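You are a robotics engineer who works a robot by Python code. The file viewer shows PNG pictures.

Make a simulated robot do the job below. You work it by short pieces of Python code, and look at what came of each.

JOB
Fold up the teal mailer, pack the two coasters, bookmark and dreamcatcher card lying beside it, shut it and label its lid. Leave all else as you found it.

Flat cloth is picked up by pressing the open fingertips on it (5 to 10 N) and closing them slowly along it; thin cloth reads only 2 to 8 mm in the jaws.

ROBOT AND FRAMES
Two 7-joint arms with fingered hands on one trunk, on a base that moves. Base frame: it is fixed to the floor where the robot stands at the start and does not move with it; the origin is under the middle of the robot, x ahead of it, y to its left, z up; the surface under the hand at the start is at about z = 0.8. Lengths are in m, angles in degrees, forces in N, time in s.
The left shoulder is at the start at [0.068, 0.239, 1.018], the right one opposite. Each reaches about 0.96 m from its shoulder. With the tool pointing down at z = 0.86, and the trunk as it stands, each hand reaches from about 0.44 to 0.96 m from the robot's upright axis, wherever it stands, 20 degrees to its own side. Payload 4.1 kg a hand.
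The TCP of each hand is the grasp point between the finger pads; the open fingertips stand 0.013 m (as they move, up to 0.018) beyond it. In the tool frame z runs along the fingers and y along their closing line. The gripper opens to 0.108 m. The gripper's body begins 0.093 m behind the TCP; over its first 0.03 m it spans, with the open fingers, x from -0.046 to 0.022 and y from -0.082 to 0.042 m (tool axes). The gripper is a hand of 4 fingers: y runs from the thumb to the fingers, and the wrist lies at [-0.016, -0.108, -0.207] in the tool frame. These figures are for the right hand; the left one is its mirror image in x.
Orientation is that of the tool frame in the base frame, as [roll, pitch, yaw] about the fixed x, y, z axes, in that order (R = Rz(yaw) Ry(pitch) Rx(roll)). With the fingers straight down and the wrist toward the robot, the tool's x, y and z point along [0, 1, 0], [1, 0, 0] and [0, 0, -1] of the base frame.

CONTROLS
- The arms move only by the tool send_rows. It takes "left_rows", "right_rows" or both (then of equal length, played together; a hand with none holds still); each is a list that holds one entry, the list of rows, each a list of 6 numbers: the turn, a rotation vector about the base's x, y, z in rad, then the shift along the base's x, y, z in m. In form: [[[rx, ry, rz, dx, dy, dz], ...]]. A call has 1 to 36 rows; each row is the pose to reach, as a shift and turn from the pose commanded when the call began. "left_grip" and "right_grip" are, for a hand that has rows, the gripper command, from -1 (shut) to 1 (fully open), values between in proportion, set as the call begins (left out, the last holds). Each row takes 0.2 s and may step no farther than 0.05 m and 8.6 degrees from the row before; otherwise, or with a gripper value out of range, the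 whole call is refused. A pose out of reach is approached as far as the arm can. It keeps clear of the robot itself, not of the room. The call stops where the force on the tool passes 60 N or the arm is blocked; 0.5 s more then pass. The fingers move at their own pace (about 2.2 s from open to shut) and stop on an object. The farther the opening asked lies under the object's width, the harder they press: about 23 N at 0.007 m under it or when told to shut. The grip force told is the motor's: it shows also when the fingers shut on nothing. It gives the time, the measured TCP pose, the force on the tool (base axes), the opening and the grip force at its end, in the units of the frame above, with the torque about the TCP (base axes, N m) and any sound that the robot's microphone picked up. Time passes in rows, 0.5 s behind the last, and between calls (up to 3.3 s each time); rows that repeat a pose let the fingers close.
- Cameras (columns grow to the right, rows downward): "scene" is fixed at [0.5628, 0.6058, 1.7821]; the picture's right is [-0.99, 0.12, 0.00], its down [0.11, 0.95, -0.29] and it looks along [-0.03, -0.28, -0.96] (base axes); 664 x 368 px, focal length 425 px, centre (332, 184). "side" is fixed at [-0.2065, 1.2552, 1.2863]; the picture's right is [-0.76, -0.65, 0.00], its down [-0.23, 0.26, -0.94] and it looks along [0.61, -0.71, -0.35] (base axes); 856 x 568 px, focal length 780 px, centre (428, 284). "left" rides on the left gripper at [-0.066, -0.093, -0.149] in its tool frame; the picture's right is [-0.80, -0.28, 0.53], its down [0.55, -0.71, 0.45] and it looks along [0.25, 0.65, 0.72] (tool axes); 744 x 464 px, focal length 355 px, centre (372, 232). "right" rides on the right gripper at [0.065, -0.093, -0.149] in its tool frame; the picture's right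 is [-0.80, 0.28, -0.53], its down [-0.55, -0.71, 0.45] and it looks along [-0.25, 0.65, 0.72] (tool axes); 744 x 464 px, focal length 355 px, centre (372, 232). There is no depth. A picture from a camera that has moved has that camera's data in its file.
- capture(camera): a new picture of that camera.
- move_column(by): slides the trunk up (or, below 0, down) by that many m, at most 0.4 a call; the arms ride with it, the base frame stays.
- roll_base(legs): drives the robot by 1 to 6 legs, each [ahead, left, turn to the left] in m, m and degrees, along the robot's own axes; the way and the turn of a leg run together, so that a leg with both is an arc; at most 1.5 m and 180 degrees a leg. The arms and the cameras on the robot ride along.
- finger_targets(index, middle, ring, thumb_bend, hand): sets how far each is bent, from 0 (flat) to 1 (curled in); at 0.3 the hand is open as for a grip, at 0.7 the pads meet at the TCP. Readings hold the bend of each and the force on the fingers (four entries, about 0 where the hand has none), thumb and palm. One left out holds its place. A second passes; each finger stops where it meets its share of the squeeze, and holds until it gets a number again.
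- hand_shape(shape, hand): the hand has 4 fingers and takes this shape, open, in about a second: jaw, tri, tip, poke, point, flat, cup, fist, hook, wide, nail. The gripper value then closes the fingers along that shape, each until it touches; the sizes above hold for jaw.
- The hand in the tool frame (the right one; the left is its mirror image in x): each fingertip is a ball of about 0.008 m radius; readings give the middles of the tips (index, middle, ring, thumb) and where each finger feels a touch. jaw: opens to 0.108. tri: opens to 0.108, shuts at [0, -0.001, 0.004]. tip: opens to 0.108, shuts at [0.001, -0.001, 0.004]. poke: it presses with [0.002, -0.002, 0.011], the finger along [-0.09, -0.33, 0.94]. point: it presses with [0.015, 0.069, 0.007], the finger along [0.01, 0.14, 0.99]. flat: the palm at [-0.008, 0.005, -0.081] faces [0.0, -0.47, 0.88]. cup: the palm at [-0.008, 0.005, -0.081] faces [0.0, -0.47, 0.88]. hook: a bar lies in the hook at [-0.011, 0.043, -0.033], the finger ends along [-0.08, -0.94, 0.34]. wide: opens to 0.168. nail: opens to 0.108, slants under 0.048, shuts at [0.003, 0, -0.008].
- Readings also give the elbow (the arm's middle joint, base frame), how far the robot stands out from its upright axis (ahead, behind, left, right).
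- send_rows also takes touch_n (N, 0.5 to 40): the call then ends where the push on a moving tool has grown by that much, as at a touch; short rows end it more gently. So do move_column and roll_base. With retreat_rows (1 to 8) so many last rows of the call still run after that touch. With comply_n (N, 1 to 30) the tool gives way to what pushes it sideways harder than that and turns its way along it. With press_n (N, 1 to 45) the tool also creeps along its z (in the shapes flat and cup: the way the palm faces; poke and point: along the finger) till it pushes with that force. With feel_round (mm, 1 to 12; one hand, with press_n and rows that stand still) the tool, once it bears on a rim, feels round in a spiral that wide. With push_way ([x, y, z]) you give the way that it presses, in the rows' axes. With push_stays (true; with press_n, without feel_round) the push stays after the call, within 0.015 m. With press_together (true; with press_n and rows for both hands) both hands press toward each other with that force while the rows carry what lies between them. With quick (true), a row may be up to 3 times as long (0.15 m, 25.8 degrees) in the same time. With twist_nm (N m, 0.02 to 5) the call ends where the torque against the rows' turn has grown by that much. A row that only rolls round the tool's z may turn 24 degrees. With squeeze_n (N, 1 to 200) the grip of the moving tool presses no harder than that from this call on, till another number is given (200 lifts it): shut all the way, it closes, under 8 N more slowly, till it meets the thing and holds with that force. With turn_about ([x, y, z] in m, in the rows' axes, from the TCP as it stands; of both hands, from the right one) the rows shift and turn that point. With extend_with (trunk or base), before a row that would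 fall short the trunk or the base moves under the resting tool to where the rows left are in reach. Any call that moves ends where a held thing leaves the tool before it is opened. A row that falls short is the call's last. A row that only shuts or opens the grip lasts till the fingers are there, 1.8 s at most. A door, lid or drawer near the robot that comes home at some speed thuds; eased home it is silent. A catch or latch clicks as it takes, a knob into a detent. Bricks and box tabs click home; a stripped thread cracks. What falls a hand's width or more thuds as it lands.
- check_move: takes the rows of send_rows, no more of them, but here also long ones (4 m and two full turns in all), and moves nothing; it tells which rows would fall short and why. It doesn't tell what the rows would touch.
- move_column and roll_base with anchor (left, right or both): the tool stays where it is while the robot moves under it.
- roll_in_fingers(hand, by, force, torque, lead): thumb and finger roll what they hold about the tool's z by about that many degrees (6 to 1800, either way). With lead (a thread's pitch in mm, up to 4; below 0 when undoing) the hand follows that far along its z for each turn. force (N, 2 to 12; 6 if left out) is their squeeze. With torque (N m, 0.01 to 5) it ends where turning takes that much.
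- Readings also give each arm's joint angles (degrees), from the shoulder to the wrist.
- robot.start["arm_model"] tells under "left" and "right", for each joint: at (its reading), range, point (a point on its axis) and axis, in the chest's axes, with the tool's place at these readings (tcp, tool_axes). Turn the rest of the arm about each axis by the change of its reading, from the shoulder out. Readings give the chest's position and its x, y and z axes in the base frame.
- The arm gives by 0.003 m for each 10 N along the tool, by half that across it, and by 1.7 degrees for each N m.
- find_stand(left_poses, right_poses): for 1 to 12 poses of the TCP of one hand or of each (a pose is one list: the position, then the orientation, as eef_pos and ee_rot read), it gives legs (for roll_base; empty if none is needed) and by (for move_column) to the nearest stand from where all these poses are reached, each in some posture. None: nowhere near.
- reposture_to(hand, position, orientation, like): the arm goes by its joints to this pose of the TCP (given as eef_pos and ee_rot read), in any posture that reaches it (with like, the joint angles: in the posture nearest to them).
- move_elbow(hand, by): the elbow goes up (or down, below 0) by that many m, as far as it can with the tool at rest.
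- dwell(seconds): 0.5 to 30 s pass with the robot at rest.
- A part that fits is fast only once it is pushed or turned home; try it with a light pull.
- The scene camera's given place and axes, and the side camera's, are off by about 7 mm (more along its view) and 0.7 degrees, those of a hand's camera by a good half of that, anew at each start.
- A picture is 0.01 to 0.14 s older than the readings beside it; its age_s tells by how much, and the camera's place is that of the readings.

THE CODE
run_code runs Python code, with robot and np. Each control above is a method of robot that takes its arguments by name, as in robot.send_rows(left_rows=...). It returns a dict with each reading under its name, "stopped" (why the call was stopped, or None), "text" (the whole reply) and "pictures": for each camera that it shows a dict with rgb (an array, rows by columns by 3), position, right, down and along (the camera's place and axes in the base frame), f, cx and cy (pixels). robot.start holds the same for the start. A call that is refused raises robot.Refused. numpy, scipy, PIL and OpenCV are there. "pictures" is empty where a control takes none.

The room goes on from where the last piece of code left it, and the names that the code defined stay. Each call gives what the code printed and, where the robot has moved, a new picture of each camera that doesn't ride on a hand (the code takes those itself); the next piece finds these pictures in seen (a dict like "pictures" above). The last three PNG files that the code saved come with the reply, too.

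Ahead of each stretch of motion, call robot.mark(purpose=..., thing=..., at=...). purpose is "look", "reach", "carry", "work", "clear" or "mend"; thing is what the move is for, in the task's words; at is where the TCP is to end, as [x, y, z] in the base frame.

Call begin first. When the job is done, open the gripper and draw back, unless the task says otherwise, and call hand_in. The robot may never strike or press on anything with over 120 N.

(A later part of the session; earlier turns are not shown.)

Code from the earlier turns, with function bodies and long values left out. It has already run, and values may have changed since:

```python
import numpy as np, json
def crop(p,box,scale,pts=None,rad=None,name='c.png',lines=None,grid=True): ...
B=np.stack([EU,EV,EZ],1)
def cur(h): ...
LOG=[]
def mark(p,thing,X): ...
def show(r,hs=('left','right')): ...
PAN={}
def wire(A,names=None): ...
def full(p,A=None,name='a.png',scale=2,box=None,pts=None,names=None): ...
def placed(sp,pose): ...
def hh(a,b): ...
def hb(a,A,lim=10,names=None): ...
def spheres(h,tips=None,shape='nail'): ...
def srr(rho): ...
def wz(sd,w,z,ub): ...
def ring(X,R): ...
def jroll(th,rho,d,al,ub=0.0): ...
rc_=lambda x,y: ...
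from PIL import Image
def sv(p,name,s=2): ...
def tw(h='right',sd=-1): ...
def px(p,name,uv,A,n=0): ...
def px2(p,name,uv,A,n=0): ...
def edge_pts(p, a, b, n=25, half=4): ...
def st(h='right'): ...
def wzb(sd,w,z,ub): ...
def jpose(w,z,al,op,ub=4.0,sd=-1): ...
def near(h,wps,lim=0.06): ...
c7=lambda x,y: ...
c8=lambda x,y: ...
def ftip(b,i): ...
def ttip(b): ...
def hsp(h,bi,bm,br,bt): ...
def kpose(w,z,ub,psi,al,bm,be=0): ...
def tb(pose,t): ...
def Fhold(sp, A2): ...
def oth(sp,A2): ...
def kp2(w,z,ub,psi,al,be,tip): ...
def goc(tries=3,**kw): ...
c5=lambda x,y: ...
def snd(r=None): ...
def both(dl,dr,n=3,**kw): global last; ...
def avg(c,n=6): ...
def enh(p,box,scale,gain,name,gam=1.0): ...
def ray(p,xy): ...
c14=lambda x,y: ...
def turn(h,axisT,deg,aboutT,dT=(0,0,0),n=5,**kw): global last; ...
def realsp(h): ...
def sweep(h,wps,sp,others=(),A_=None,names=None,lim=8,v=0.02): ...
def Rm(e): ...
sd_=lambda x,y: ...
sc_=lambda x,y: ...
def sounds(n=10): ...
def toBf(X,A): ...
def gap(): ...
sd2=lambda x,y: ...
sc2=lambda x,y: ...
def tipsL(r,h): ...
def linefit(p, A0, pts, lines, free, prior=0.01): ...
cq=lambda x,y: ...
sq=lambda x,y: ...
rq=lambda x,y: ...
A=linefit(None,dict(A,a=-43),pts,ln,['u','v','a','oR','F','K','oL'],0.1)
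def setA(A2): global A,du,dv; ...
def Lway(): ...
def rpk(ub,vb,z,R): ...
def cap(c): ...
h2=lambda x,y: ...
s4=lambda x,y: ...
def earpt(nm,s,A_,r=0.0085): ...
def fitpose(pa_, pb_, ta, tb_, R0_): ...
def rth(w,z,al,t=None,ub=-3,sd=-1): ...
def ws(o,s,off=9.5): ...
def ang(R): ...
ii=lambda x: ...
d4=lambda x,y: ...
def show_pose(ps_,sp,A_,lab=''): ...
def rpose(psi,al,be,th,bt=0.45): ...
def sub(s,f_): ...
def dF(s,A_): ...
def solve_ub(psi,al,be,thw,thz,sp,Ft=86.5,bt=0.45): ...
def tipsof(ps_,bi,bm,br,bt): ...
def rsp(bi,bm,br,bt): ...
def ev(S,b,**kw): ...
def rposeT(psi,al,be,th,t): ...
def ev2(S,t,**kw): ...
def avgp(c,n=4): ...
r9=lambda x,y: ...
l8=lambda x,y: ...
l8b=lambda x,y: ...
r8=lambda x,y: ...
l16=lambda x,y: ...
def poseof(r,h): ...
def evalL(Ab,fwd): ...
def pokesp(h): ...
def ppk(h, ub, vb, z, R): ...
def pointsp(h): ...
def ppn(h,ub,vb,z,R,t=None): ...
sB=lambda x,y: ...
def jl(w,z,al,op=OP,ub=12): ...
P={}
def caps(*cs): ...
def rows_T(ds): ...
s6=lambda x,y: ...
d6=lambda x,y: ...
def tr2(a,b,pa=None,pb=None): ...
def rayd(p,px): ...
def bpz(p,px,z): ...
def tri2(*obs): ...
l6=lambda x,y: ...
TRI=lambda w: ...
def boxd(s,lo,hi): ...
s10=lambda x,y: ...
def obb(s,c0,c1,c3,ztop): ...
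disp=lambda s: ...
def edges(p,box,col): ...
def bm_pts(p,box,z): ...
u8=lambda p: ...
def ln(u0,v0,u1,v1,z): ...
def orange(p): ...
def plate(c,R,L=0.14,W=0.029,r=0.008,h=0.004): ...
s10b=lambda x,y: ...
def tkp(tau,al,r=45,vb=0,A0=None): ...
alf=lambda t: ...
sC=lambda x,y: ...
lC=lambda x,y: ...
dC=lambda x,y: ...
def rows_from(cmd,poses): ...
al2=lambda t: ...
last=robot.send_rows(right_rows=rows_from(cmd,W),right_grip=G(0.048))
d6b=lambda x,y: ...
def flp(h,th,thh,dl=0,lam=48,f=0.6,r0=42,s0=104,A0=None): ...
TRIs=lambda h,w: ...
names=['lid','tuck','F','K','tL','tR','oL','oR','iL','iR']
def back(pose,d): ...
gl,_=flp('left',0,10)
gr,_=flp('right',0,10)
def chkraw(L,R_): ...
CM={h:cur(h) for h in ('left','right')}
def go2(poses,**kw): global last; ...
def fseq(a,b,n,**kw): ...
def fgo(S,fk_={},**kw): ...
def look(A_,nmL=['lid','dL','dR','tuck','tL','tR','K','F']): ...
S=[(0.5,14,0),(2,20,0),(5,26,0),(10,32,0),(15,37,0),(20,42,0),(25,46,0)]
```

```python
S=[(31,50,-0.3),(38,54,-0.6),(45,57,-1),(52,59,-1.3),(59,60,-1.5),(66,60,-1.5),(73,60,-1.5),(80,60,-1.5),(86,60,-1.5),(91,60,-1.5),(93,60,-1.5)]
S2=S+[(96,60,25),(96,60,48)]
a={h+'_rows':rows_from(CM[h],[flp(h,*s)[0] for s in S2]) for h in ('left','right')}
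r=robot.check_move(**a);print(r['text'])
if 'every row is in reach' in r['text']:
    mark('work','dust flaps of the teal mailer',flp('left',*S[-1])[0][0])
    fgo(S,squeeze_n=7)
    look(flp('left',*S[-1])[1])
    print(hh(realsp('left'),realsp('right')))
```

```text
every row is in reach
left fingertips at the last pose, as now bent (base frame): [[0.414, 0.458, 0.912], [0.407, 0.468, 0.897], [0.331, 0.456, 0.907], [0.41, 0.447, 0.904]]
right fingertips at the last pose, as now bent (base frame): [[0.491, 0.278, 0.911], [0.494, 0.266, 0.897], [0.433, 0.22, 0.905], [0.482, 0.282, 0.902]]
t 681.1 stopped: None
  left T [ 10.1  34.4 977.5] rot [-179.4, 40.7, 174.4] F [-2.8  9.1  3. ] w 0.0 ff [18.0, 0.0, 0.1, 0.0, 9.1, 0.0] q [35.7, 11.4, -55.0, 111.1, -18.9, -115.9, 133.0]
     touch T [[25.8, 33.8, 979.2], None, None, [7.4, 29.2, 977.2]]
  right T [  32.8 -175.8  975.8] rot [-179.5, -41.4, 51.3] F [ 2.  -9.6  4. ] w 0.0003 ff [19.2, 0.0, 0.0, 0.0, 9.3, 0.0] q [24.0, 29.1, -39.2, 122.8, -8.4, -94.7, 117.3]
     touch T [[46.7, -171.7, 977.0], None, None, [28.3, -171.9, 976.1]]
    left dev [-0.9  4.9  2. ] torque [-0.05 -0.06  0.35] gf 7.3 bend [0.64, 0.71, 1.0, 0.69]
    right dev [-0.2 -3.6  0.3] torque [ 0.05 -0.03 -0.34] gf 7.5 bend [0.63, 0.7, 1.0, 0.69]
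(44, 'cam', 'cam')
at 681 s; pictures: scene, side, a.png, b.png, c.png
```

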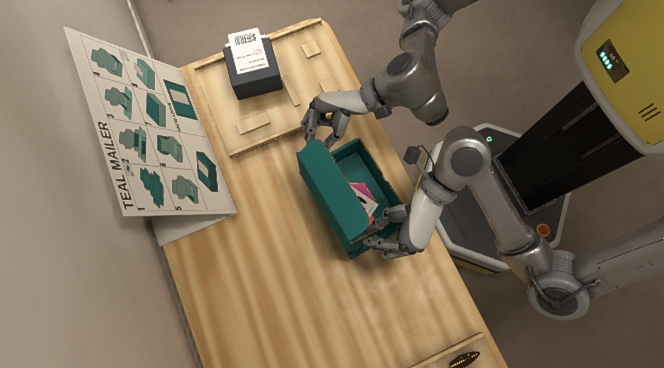

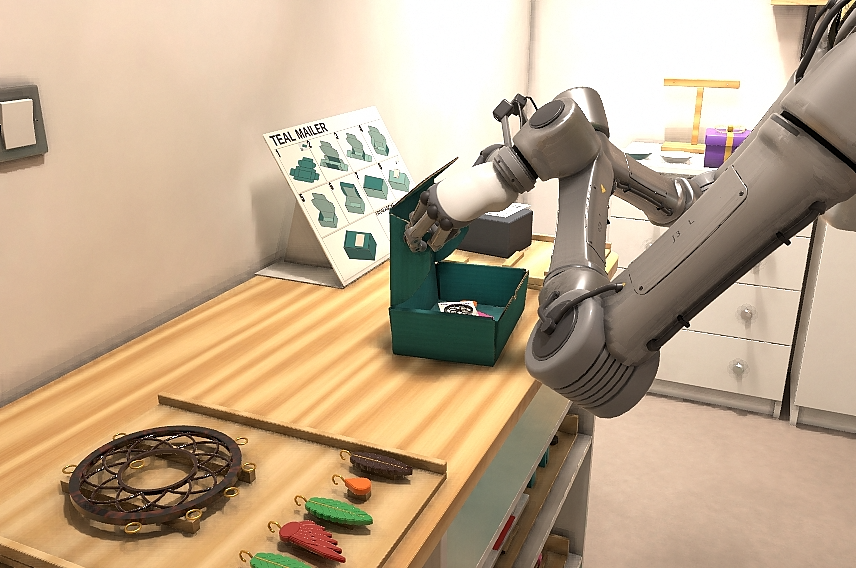

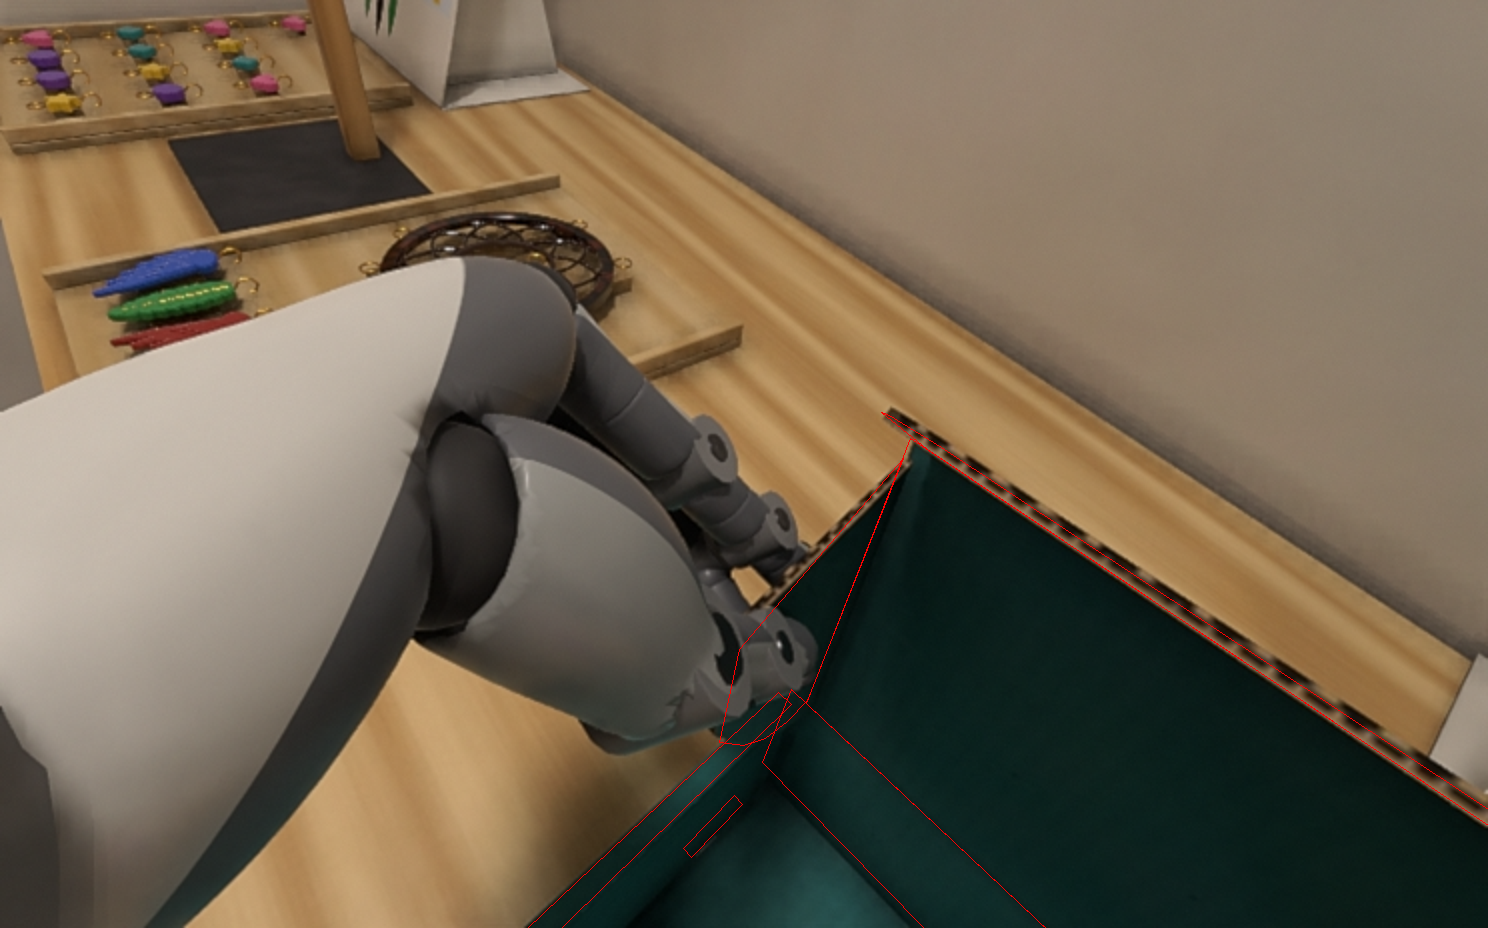

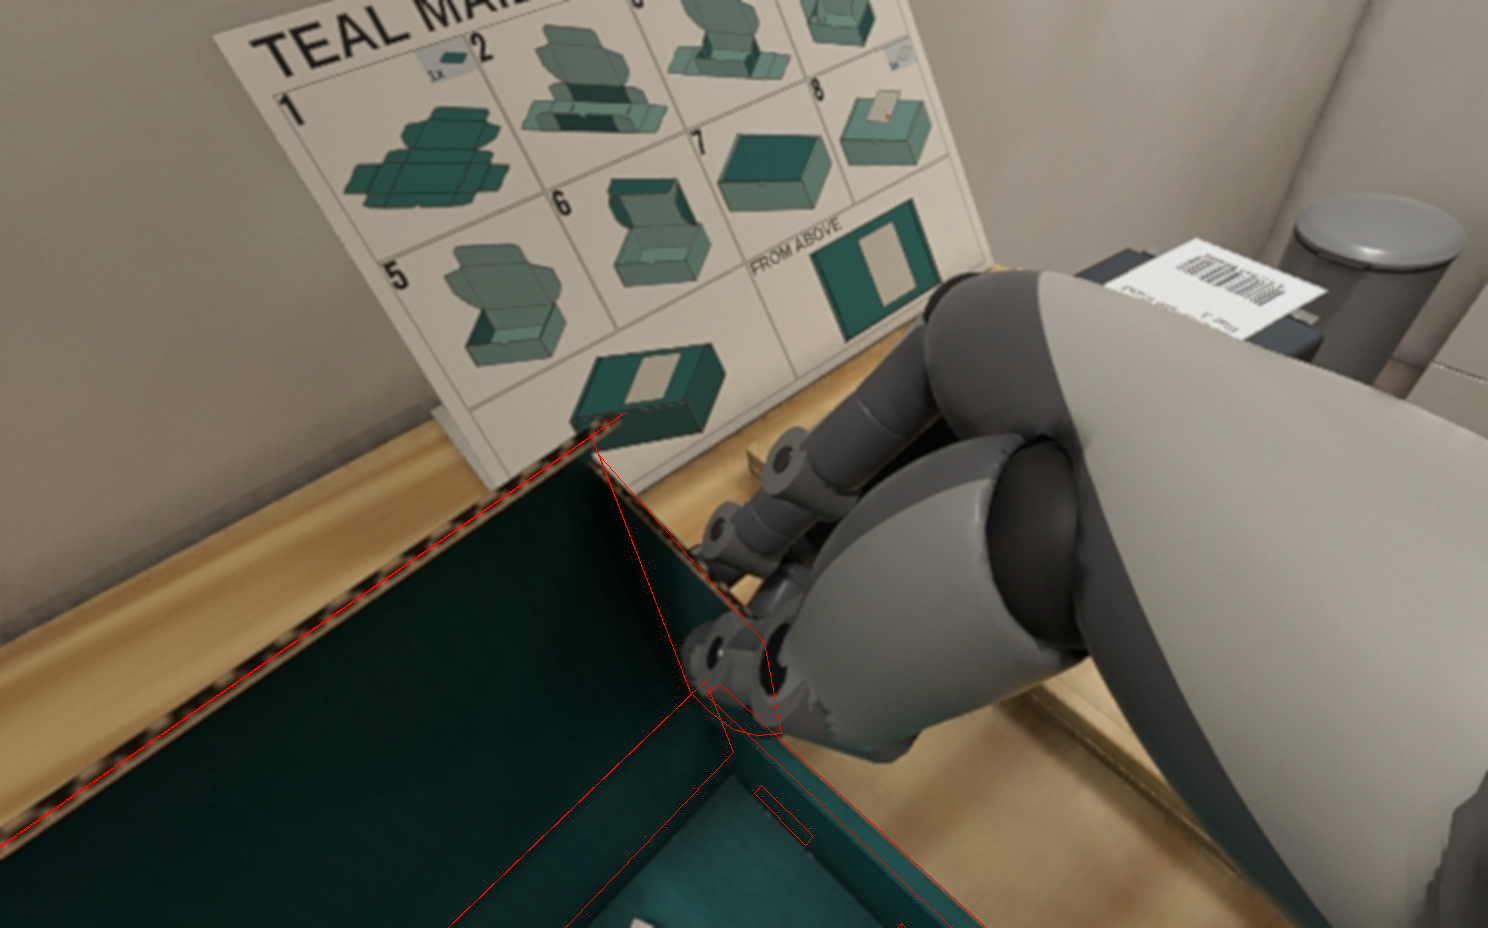

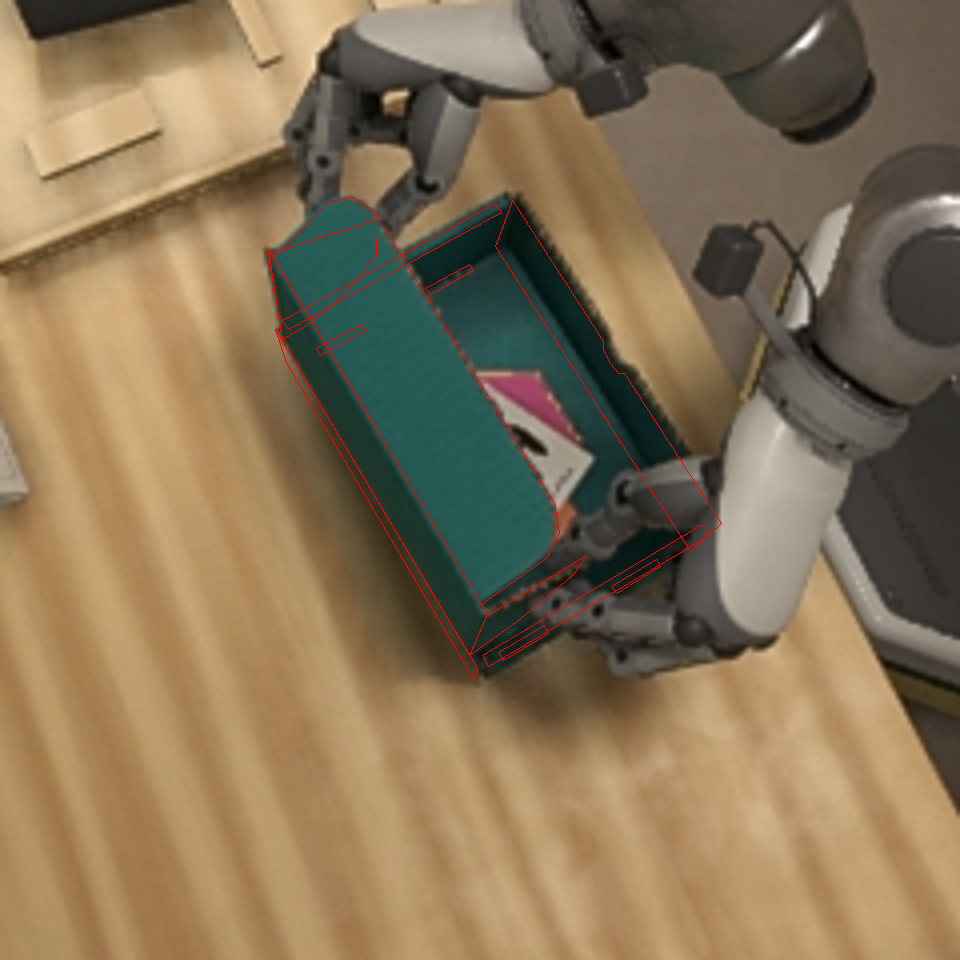

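```python
Ac=flp('left',*S[-1])[1]
PL=avgp('left');PR=avgp('right');PS=avgp('scene');PD=avgp('side')
def en(p,g=0.55):
    q=dict(p);q['rgb']=(255*(np.clip(p['rgb'],0,255)/255)**g).astype(np.uint8);return q
crop(en(PL),(240,190,520,464),4,name='a.png')
crop(en(PR),(230,190,510,464),4,name='b.png')
I1=crop(en(PS,0.7),(285,130,425,270),6,name=None);I2=crop(en(PD,0.7),(370,150,550,375),4,name=None)
I=Image.new('RGB',(I1.width+I2.width,max(I1.height,I2.height)));I.paste(I1,(0,0));I.paste(I2,(I1.width,0));I.save('c.png')
for k in PAN: print(k,PAN[k])
```

```text
base (None, None, [(-74, -113), (74, -113), (74, 113), (-74, 113)])
F ('base', ((-74, 0), (0, 1)), [(-74, -110.5), (-142.5, -110.5), (-142.5, -11), (-135, -8), (-132, 0), (-135, 8), (-142.5, 11), (-142.5, 110.5), (-74, 110.5)])
K ('base', ((74, 0), (0, -1)), [(74, -110.5), (142.5, -110.5), (142.5, 110.5), (74, 110.5)])
lid ('K', ((142.5, 0), (0, -1)), [(142.5, -102.5), (287, -102.5), (287, 102.5), (142.5, 102.5)])
tuck ('lid', ((287, 0), (0, -1)), [(287, -97.5), (331, -97.5), (343, -92), (349, -80), (349, 80), (343, 92), (331, 97.5), (287, 97.5)])
eKL ('K', ((0, 110.5), (1, 0)), [(77, 110.5), (77, 175), (81, 180), (124, 180), (137, 155), (140, 110.5)])
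eFL ('F', ((0, 110.5), (1, 0)), [(-77, 110.5), (-77, 175), (-81, 180), (-124, 180), (-137, 155), (-140, 110.5)])
dL ('lid', ((0, 102.5), (1, 0)), [(145, 102.5), (148, 116), (158, 131), (180, 147), (208, 162), (259, 162), (280, 102.5)])
oL ('base', ((0, 113), (1, 0)), [(-74, 113), (-74, 183), (74, 183), (74, 113)])
tL ('oL', ((0, 183), (1, 0)), [(-70.5, 183), (-70.5, 190), (70.5, 190), (70.5, 183)])
iL ('tL', ((0, 190), (1, 0)), [(-70.5, 190), (-67.5, 256.5), (-52, 256.5), (-50, 259), (-26, 259), (-24, 256.5), (24, 256.5), (26, 259), (50, 259), (52, 256.5), (67.5, 256.5), (70.5, 190)])
eKR ('K', ((0, -110.5), (-1, 0)), [(77, -110.5), (77, -175), (81, -180), (124, -180), (137, -155), (140, -110.5)])
eFR ('F', ((0, -110.5), (-1, 0)), [(-77, -110.5), (-77, -175), (-81, -180), (-124, -180), (-137, -155), (-140, -110.5)])
dR ('lid', ((0, -102.5), (-1, 0)), [(145, -102.5), (148, -116), (158, -131), (180, -147), (208, -162), (259, -162), (280, -102.5)])
oR ('base', ((0, -113), (-1, 0)), [(-74, -113), (-74, -183), (74, -183), (74, -113)])
tR ('oR', ((0, -183), (-1, 0)), [(-70.5, -183), (-70.5, -190), (70.5, -190), (70.5, -183)])
iR ('tR', ((0, -190), (-1, 0)), [(-70.5, -190), (-67.5, -256.5), (-52, -256.5), (-50, -259), (-26, -259), (-24, -256.5), (24, -256.5), (26, -259), (50, -259), (52, -256.5), (67.5, -256.5), (70.5, -190)])
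at 681 s; pictures: a.png, b.png, c.png
```

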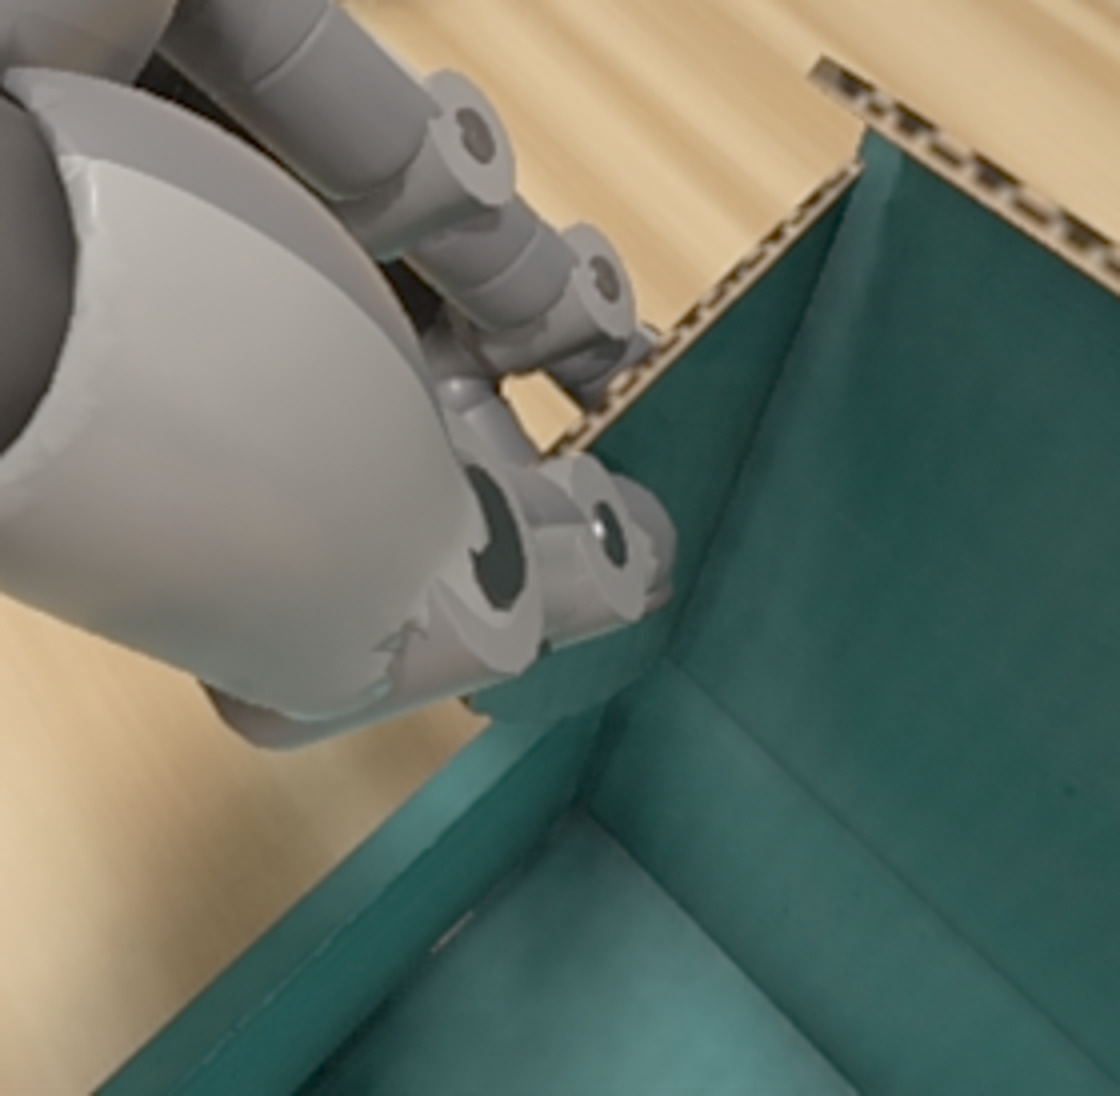

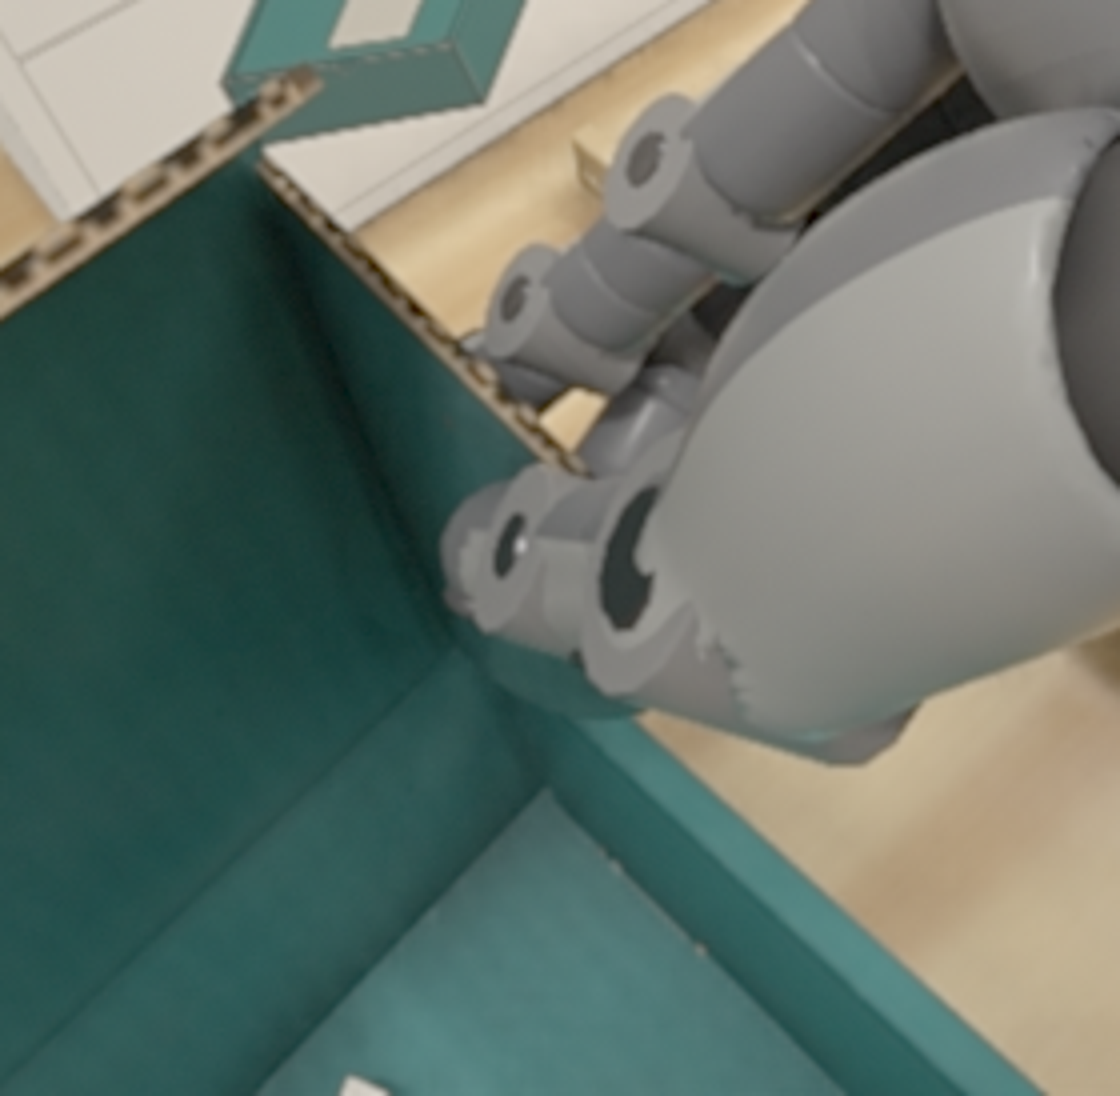

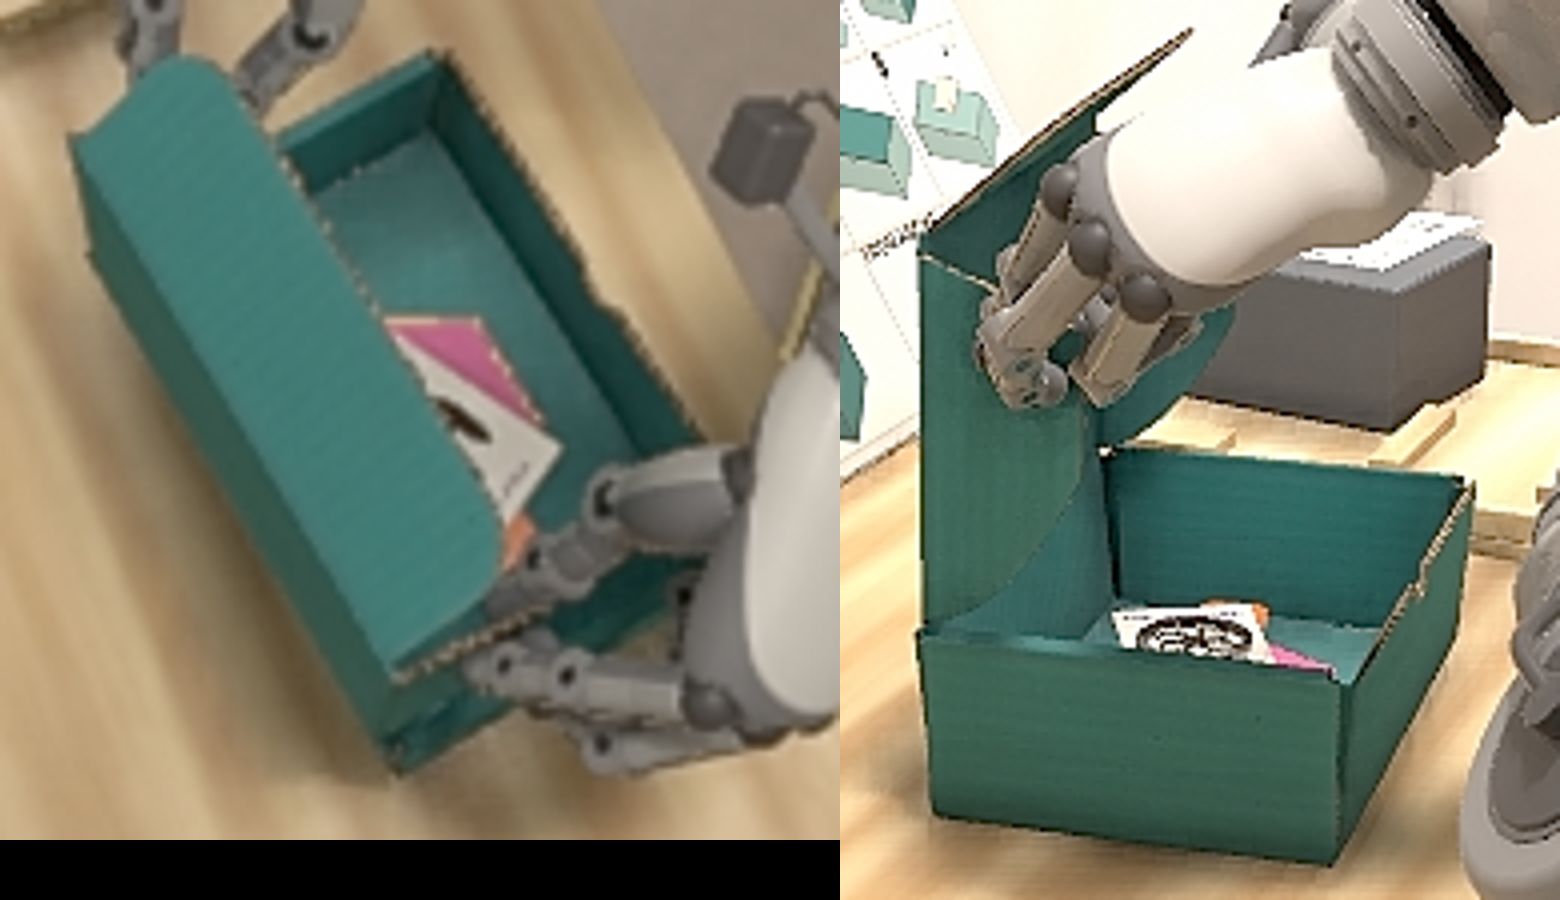

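```python
aL=lambda x,y:np.array([240+x/4,190+y/4]);aR=lambda x,y:np.array([230+x/4,190+y/4])
aS=lambda x,y:np.array([285+x/6,130+y/6]);aD=lambda x,y:np.array([370+(x-840)/4,150+y/4])
lnL=[('dL',(280,102.5),(259,162),0,aL(850,170),PL),('dL',(280,102.5),(259,162),0,aL(560,448),PL),
 ('tL',(-70,183),(70,183),0,aL(490,725),PL),('tL',(-70,183),(70,183),0,aL(95,1093),PL),
 ('tL',(-70,190),(70,190),0,aL(555,722),PL),('tL',(-70,190),(70,190),0,aL(175,1095),PL),
 ('lid',(142.5,-100),(142.5,100),0.8,aL(668,660),PL),('lid',(142.5,-100),(142.5,100),0.8,aL(1120,1080),PL),
 ('lid',(145,101.7),(280,101.7),0.8,aL(838,215),PL),('lid',(145,101.7),(280,101.7),0.8,aL(680,625),PL)]
ptL=[('dL',(208,162),0,aL(468,703),PL),('dL',(280,102.5),0,aL(860,162),PL)]
lnR=[('dR',(280,-102.5),(259,-162),0,aR(272,172),PR),('dR',(280,-102.5),(259,-162),0,aR(582,468),PR),
 ('tR',(-70,-183),(70,-183),0,aR(640,712),PR),('tR',(-70,-183),(70,-183),0,aR(1045,1095),PR),
 ('tR',(-70,-190),(70,-190),0,aR(570,720),PR),('tR',(-70,-190),(70,-190),0,aR(970,1095),PR),
 ('lid',(142.5,-100),(142.5,100),0.8,aR(455,650),PR),('lid',(142.5,-100),(142.5,100),0.8,aR(0,1085),PR),
 ('lid',(145,-101.7),(280,-101.7),0.8,aR(290,255),PR),('lid',(145,-101.7),(280,-101.7),0.8,aR(440,620),PR)]
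ptR=[('dR',(280,-102.5),0,aR(264,163),PR)]
linefit(None,Ac,ptL,lnL,['u','v','a','lid','dL'])
linefit(None,Ac,ptR,lnR,['u','v','a','lid','dR'])
ptS=[('lid',(287,-102.5),0,aS(72,135),PS),('lid',(287,102.5),0,aS(393,668),PS),('F',(-142.5,-110.5),0,aS(440,50),PS),('K',(142.5,-110.5),0,aS(88,255),PS),
     ('lid',(287,102.5),0,aD(920,235),PD),('F',(-142.5,-110.5),0,aD(1475,484),PD),('F',(-142.5,110.5),0,aD(1350,685),PD),('base',(-74,113),0,aD(1335,865),PD),('base',(74,113),0,aD(932,815),PD),('oL',(74,183),0,aD(918,633),PD)]
lnS=[('dL',(280,102.5),(259,162),0,aS(398,678),PS),('dL',(280,102.5),(259,162),0,aS(548,607),PS)]
A2=linefit(None,Ac,ptS+ptL+ptR,lnS+lnL+lnR,['u','v','a','lid','dL','dR','K','F'])
A3=linefit(None,Ac,ptS,lnS,['u','v','a','lid','dL','K','F','z','roll','pitch'])
print(Ac['lid'])
```

```text
{'u': np.float64(-7.5), 'v': np.float64(-75.3), 'a': np.float64(5.7), 'lid': np.float64(3.3), 'dL': np.float64(88.5)} res [-0.6 -0.7 -0.6 -0.3  0.3 -1.2  1.3  1.3  0.2 -1.2  1.2 -0.6  0.5 -0.9]
{'u': np.float64(-9.9), 'v': np.float64(-73.2), 'a': np.float64(7.0), 'lid': np.float64(2.9), 'dR': np.float64(88.5)} res [-0.4 -0.1 -0.   0.  -4.  -0.7 -0.1  0.6  1.6 -0.6  1.3  0.5]
{'u': np.float64(-14.1), 'v': np.float64(-75.1), 'a': np.float64(6.0), 'lid': np.float64(7.6), 'dL': np.float64(89.5), 'dR': np.float64(90.4), 'K': np.float64(82.9), 'F': np.float64(86.5)} res [-0.6  0.1  0.2  2.8  1.1  1.1 -0.8 -0.1 -1.8  0.  -0.8  0.1  0.3  0.3
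 -0.7  0.8  0.2 -0.2  2.9  0.4 -0.1 -1.2 -1.1 -2.2  2.7 -3.6  1.1  0.
  1.9 -1.  -0.1  0.3 -1.2 -2.3 -0.  -1.4 -0.8 -2.7 -4.6  0.  -1.1  0.5
  3.1  1.9  1.4  1.5  5.3  3.9]
{'u': np.float64(-13.1), 'v': np.float64(-76.0), 'a': np.float64(6.0), 'lid': np.float64(5.3), 'dL': np.float64(87.2), 'K': np.float64(85.8), 'F': np.float64(85.1), 'z': np.float64(-0.7), 'roll': np.float64(0.4), 'pitch': np.float64(0.7)} res [-0.3 -0.9  0.3  1.2  0.8  0.7 -0.3 -0.7  0.   0.2 -0.7  0.2  0.5 -0.7
 -1.2 -0.2 -0.2  0.   2.1  0.5 -0.2  0. ]
2.8039850663156276
at 681 s; pictures: none, as the robot has not moved
```

```python
S=[(97,60,-1.2),(101,60,0.5),(102,60,4),(102,60,9),(102,60,15),(102,60,21),(102,60,26),(102,60,28)]
a={h+'_rows':rows_from(CM[h],[flp(h,*s)[0] for s in S+[(102,60,40),(102,60,52)]]) for h in ('left','right')}
r=robot.check_move(**a);print(r['text'][:200])
for s in S+[(102,60,40),(102,60,52)]:
    sp={h:placed(spheres(h,np.array(last[h+'_fingertips']),'jaw'),flp(h,*s)[0]) for h in ('left','right')}
    print(s,hh(sp['left'],sp['right']),hb(sp['left'],flp('left',*s)[1],20,names))
if 'every row is in reach' in r['text']:
    mark('work','lid of the teal mailer',flp('left',*S[-1])[0][0])
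    fgo(S)
    look(flp('left',96,60,28)[1])
    print(hh(realsp('left'),realsp('right')))
```

```text
every row is in reach
left fingertips at the last pose, as now bent (base frame): [[0.417, 0.458, 0.909], [0.406, 0.458, 0.89], [0.331, 0.451, 0.897], [0.41, 0.441, 0.896]]
right fingertips at the las
(97, 60, -1.2) (34, 'cam', 'cam') {'lid': (20, 'i3')}
(101, 60, 0.5) (28, 'cam', 'cam') {'lid': (19, 'i3')}
(102, 60, 4) (27, 'cam', 'cam') {'lid': (19, 'i3')}
(102, 60, 9) (27, 'cam', 'cam') {'lid': (19, 'i3')}
(102, 60, 15) (27, 'cam', 'cam') {'lid': (19, 'i3')}
(102, 60, 21) (27, 'cam', 'cam') {'lid': (18, 'i3')}
(102, 60, 26) (27, 'cam', 'cam') {'lid': (18, 'i3')}
(102, 60, 28) (27, 'cam', 'cam') {'lid': (18, 'i3')}
(102, 60, 40) (27, 'cam', 'cam') {'lid': (18, 'i3')}
(102, 60, 52) (27, 'cam', 'cam') {'lid': (18, 'i3'), 'tuck': (16, 't1'), 'F': (12, 'r2'), 'tL': (11, 'm3'), 'oL': (13, 'r2'), 'iL': (11, 'm3')}
t 683.2 stopped: None
  left T [-37.1  23.3 944. ] rot [165.3, 55.8, 163.0] F [-3.9  9.9  4.6] w 0.0 ff [18.8, 0.0, 0.0, 0.0, 8.2, 0.0] q [24.5, 11.7, -65.4, 107.3, -44.8, -104.8, 142.3]
     touch T [[-20.2, 23.6, 952.2], None, None, [-47.5, 14.8, 945.6]]
  right T [ -13.3 -173.2  942. ] rot [165.1, -56.3, 62.9] F [  0.1 -10.5   4.5] w 0.0001 ff [19.3, 0.1, 0.0, 0.1, 8.9, 0.1] q [9.1, 30.8, -45.6, 120.7, -36.4, -73.7, 132.3]
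     touch T [[3.1, -171.6, 950.6], None, None, [-23.8, -166.1, 942.0]]
    left dev [-3.9  5.1  3.7] torque [-0.08 -0.13  0.39] gf 7.2 bend [0.61, 0.71, 1.0, 0.69]
    right dev [-0.7 -2.6  1.7] torque [ 0.16 -0.12 -0.46] gf 6.6 bend [0.6, 0.7, 1.0, 0.69]
(29, 'cam', 'cam')
at 683 s; pictures: scene, side, a.png, b.png, c.png
```

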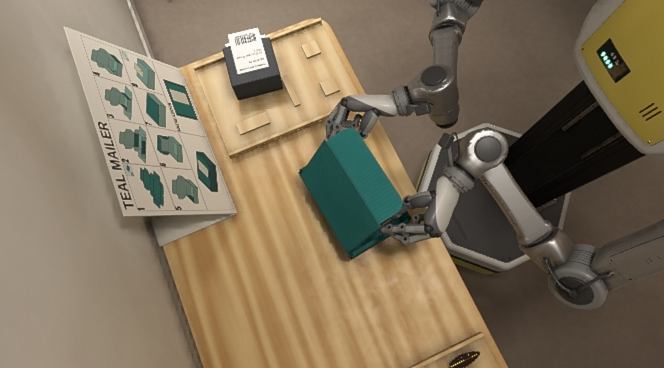

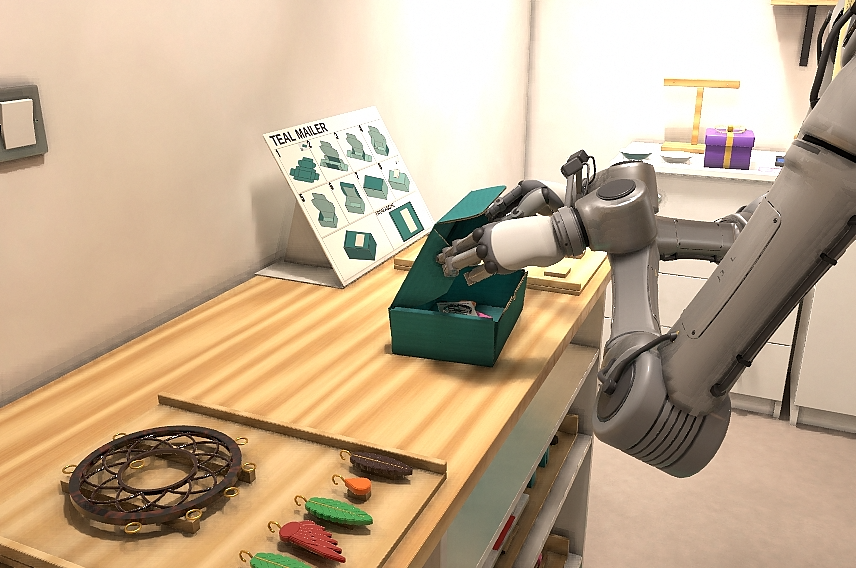

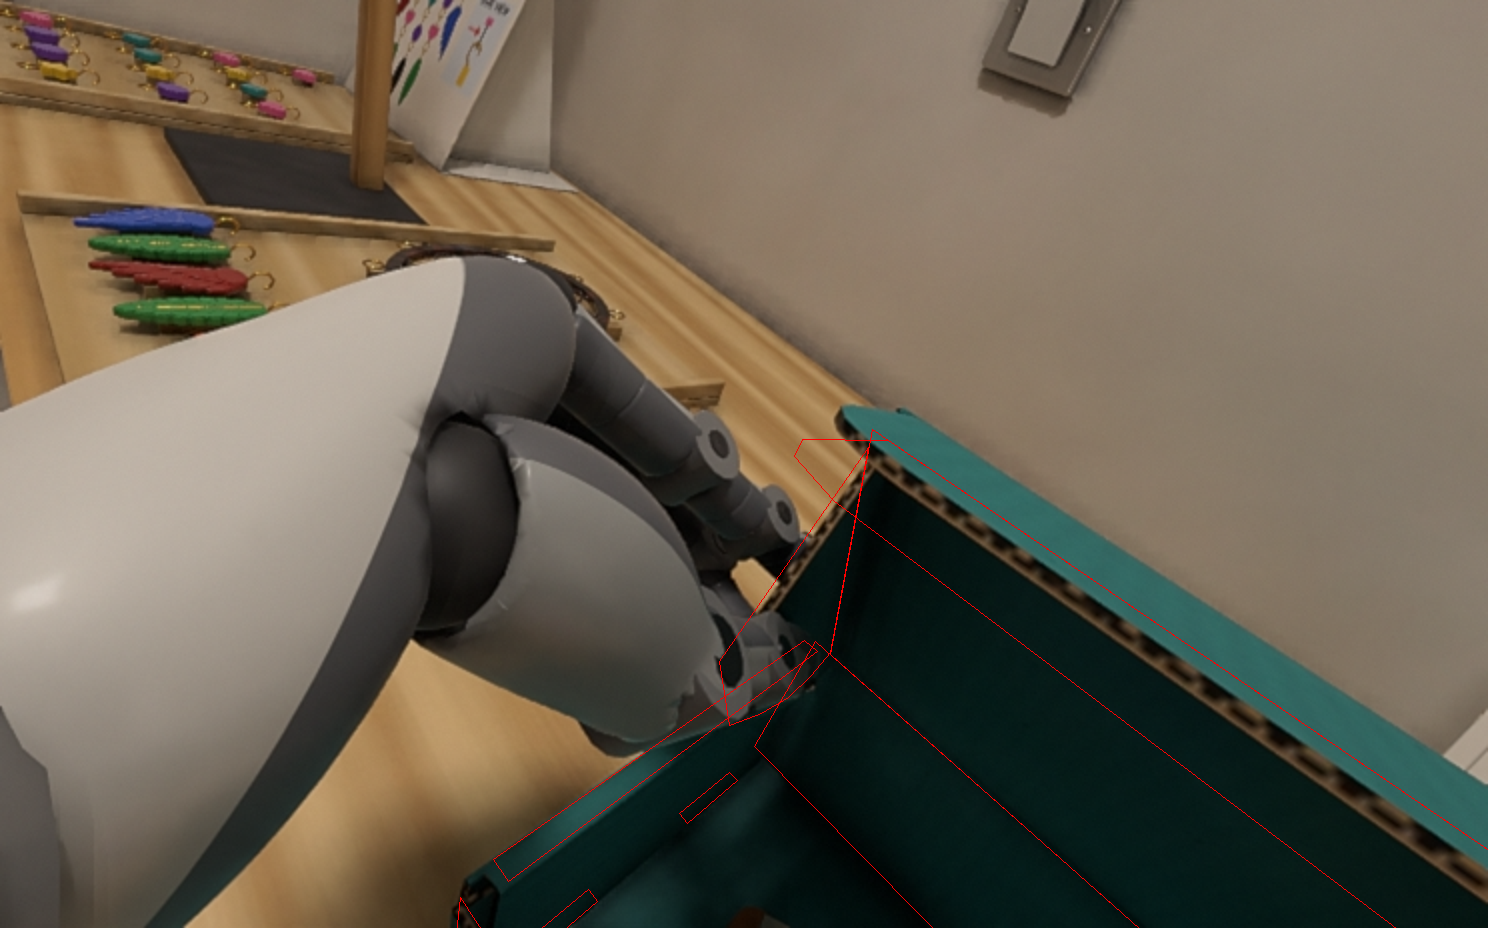

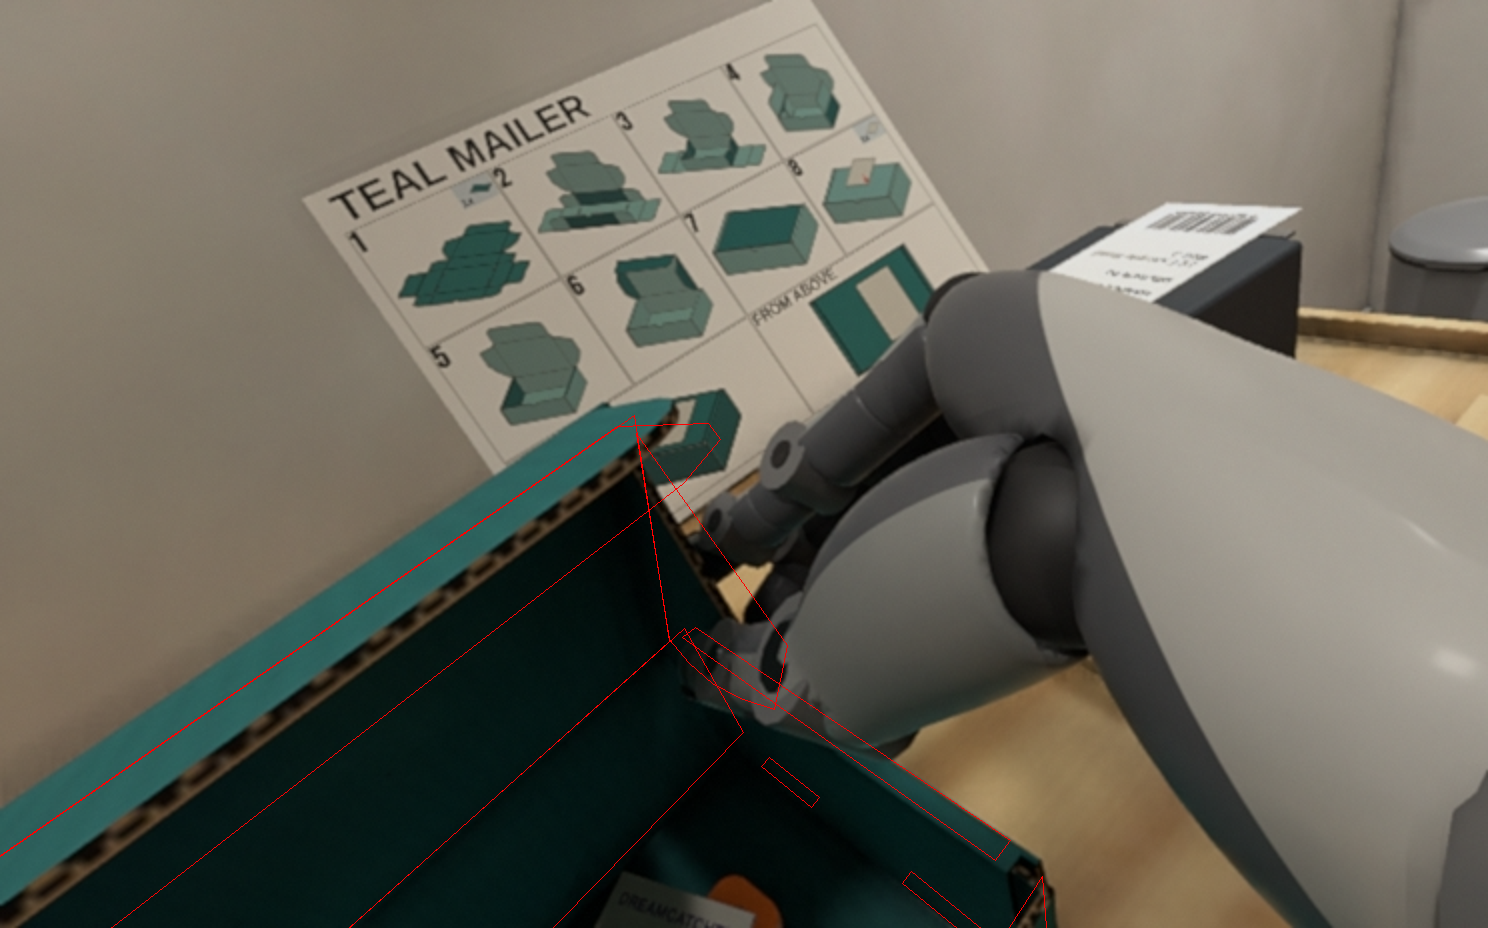

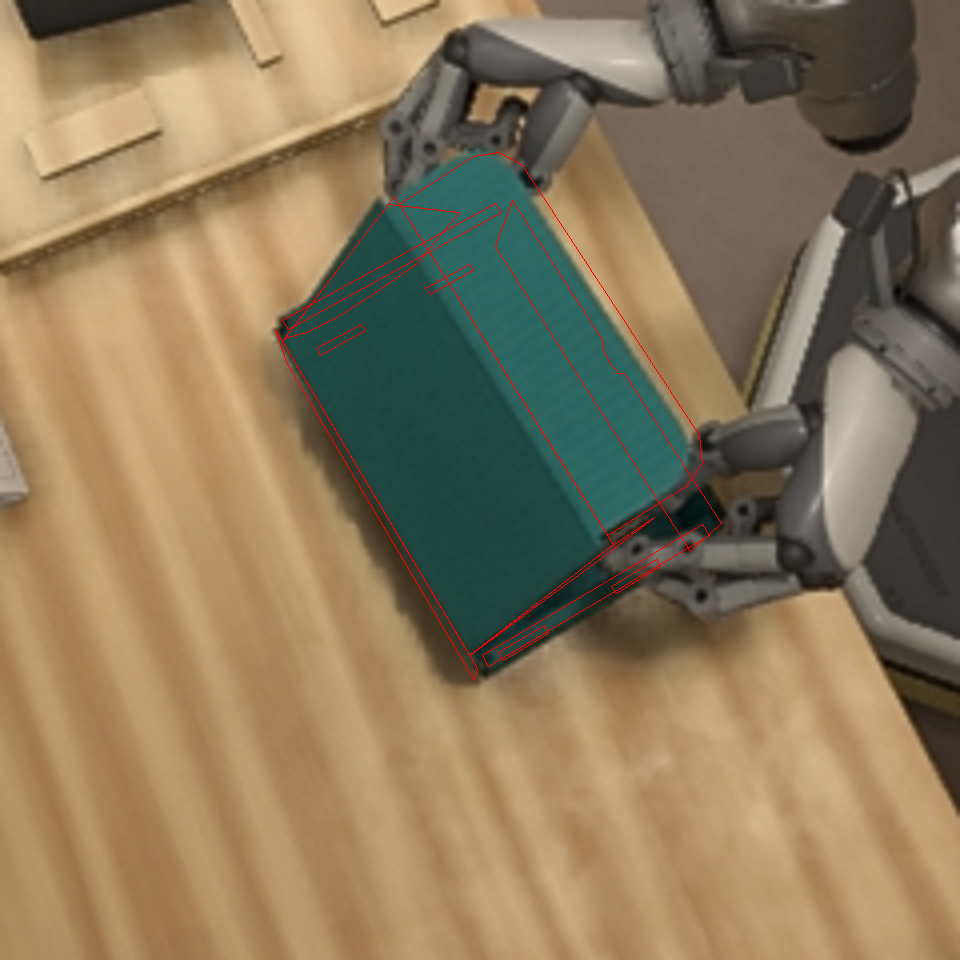

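```python
PL=avgp('left');PR=avgp('right');PS=avgp('scene');PD=avgp('side')
crop(en(PL,0.45),(240,190,520,464),4,name='a.png')
crop(en(PR,0.45),(230,190,510,464),4,name='b.png')
I1=crop(en(PS,0.6),(285,130,425,270),6,name=None);I2=crop(en(PD,0.7),(370,150,550,375),4,name=None)
I=Image.new('RGB',(I1.width+I2.width,max(I1.height,I2.height)));I.paste(I1,(0,0));I.paste(I2,(I1.width,0));I.save('c.png')
print(last['left_fingertips'],last['left_touch'],last['right_fingertips'],last['right_touch'])
```

```text
[[-0.0122, 0.0125, 0.0076], [0.0097, 0.0041, 0.0019], [0.0272, -0.0047, -0.071], [0.0003, -0.0119, 0.0043]] [[-0.0146, 0.0077, 0.0091], None, None, [0.0009, -0.0113, -0.0072]] [[0.012, 0.0111, 0.0074], [-0.0095, 0.008, 0.0022], [-0.027, -0.0054, -0.071], [0.0002, -0.0127, 0.0038]] [[0.0141, 0.0089, 0.0082], None, None, [-0.0012, -0.0116, -0.005]]
at 683 s; pictures: a.png, b.png, c.png
```

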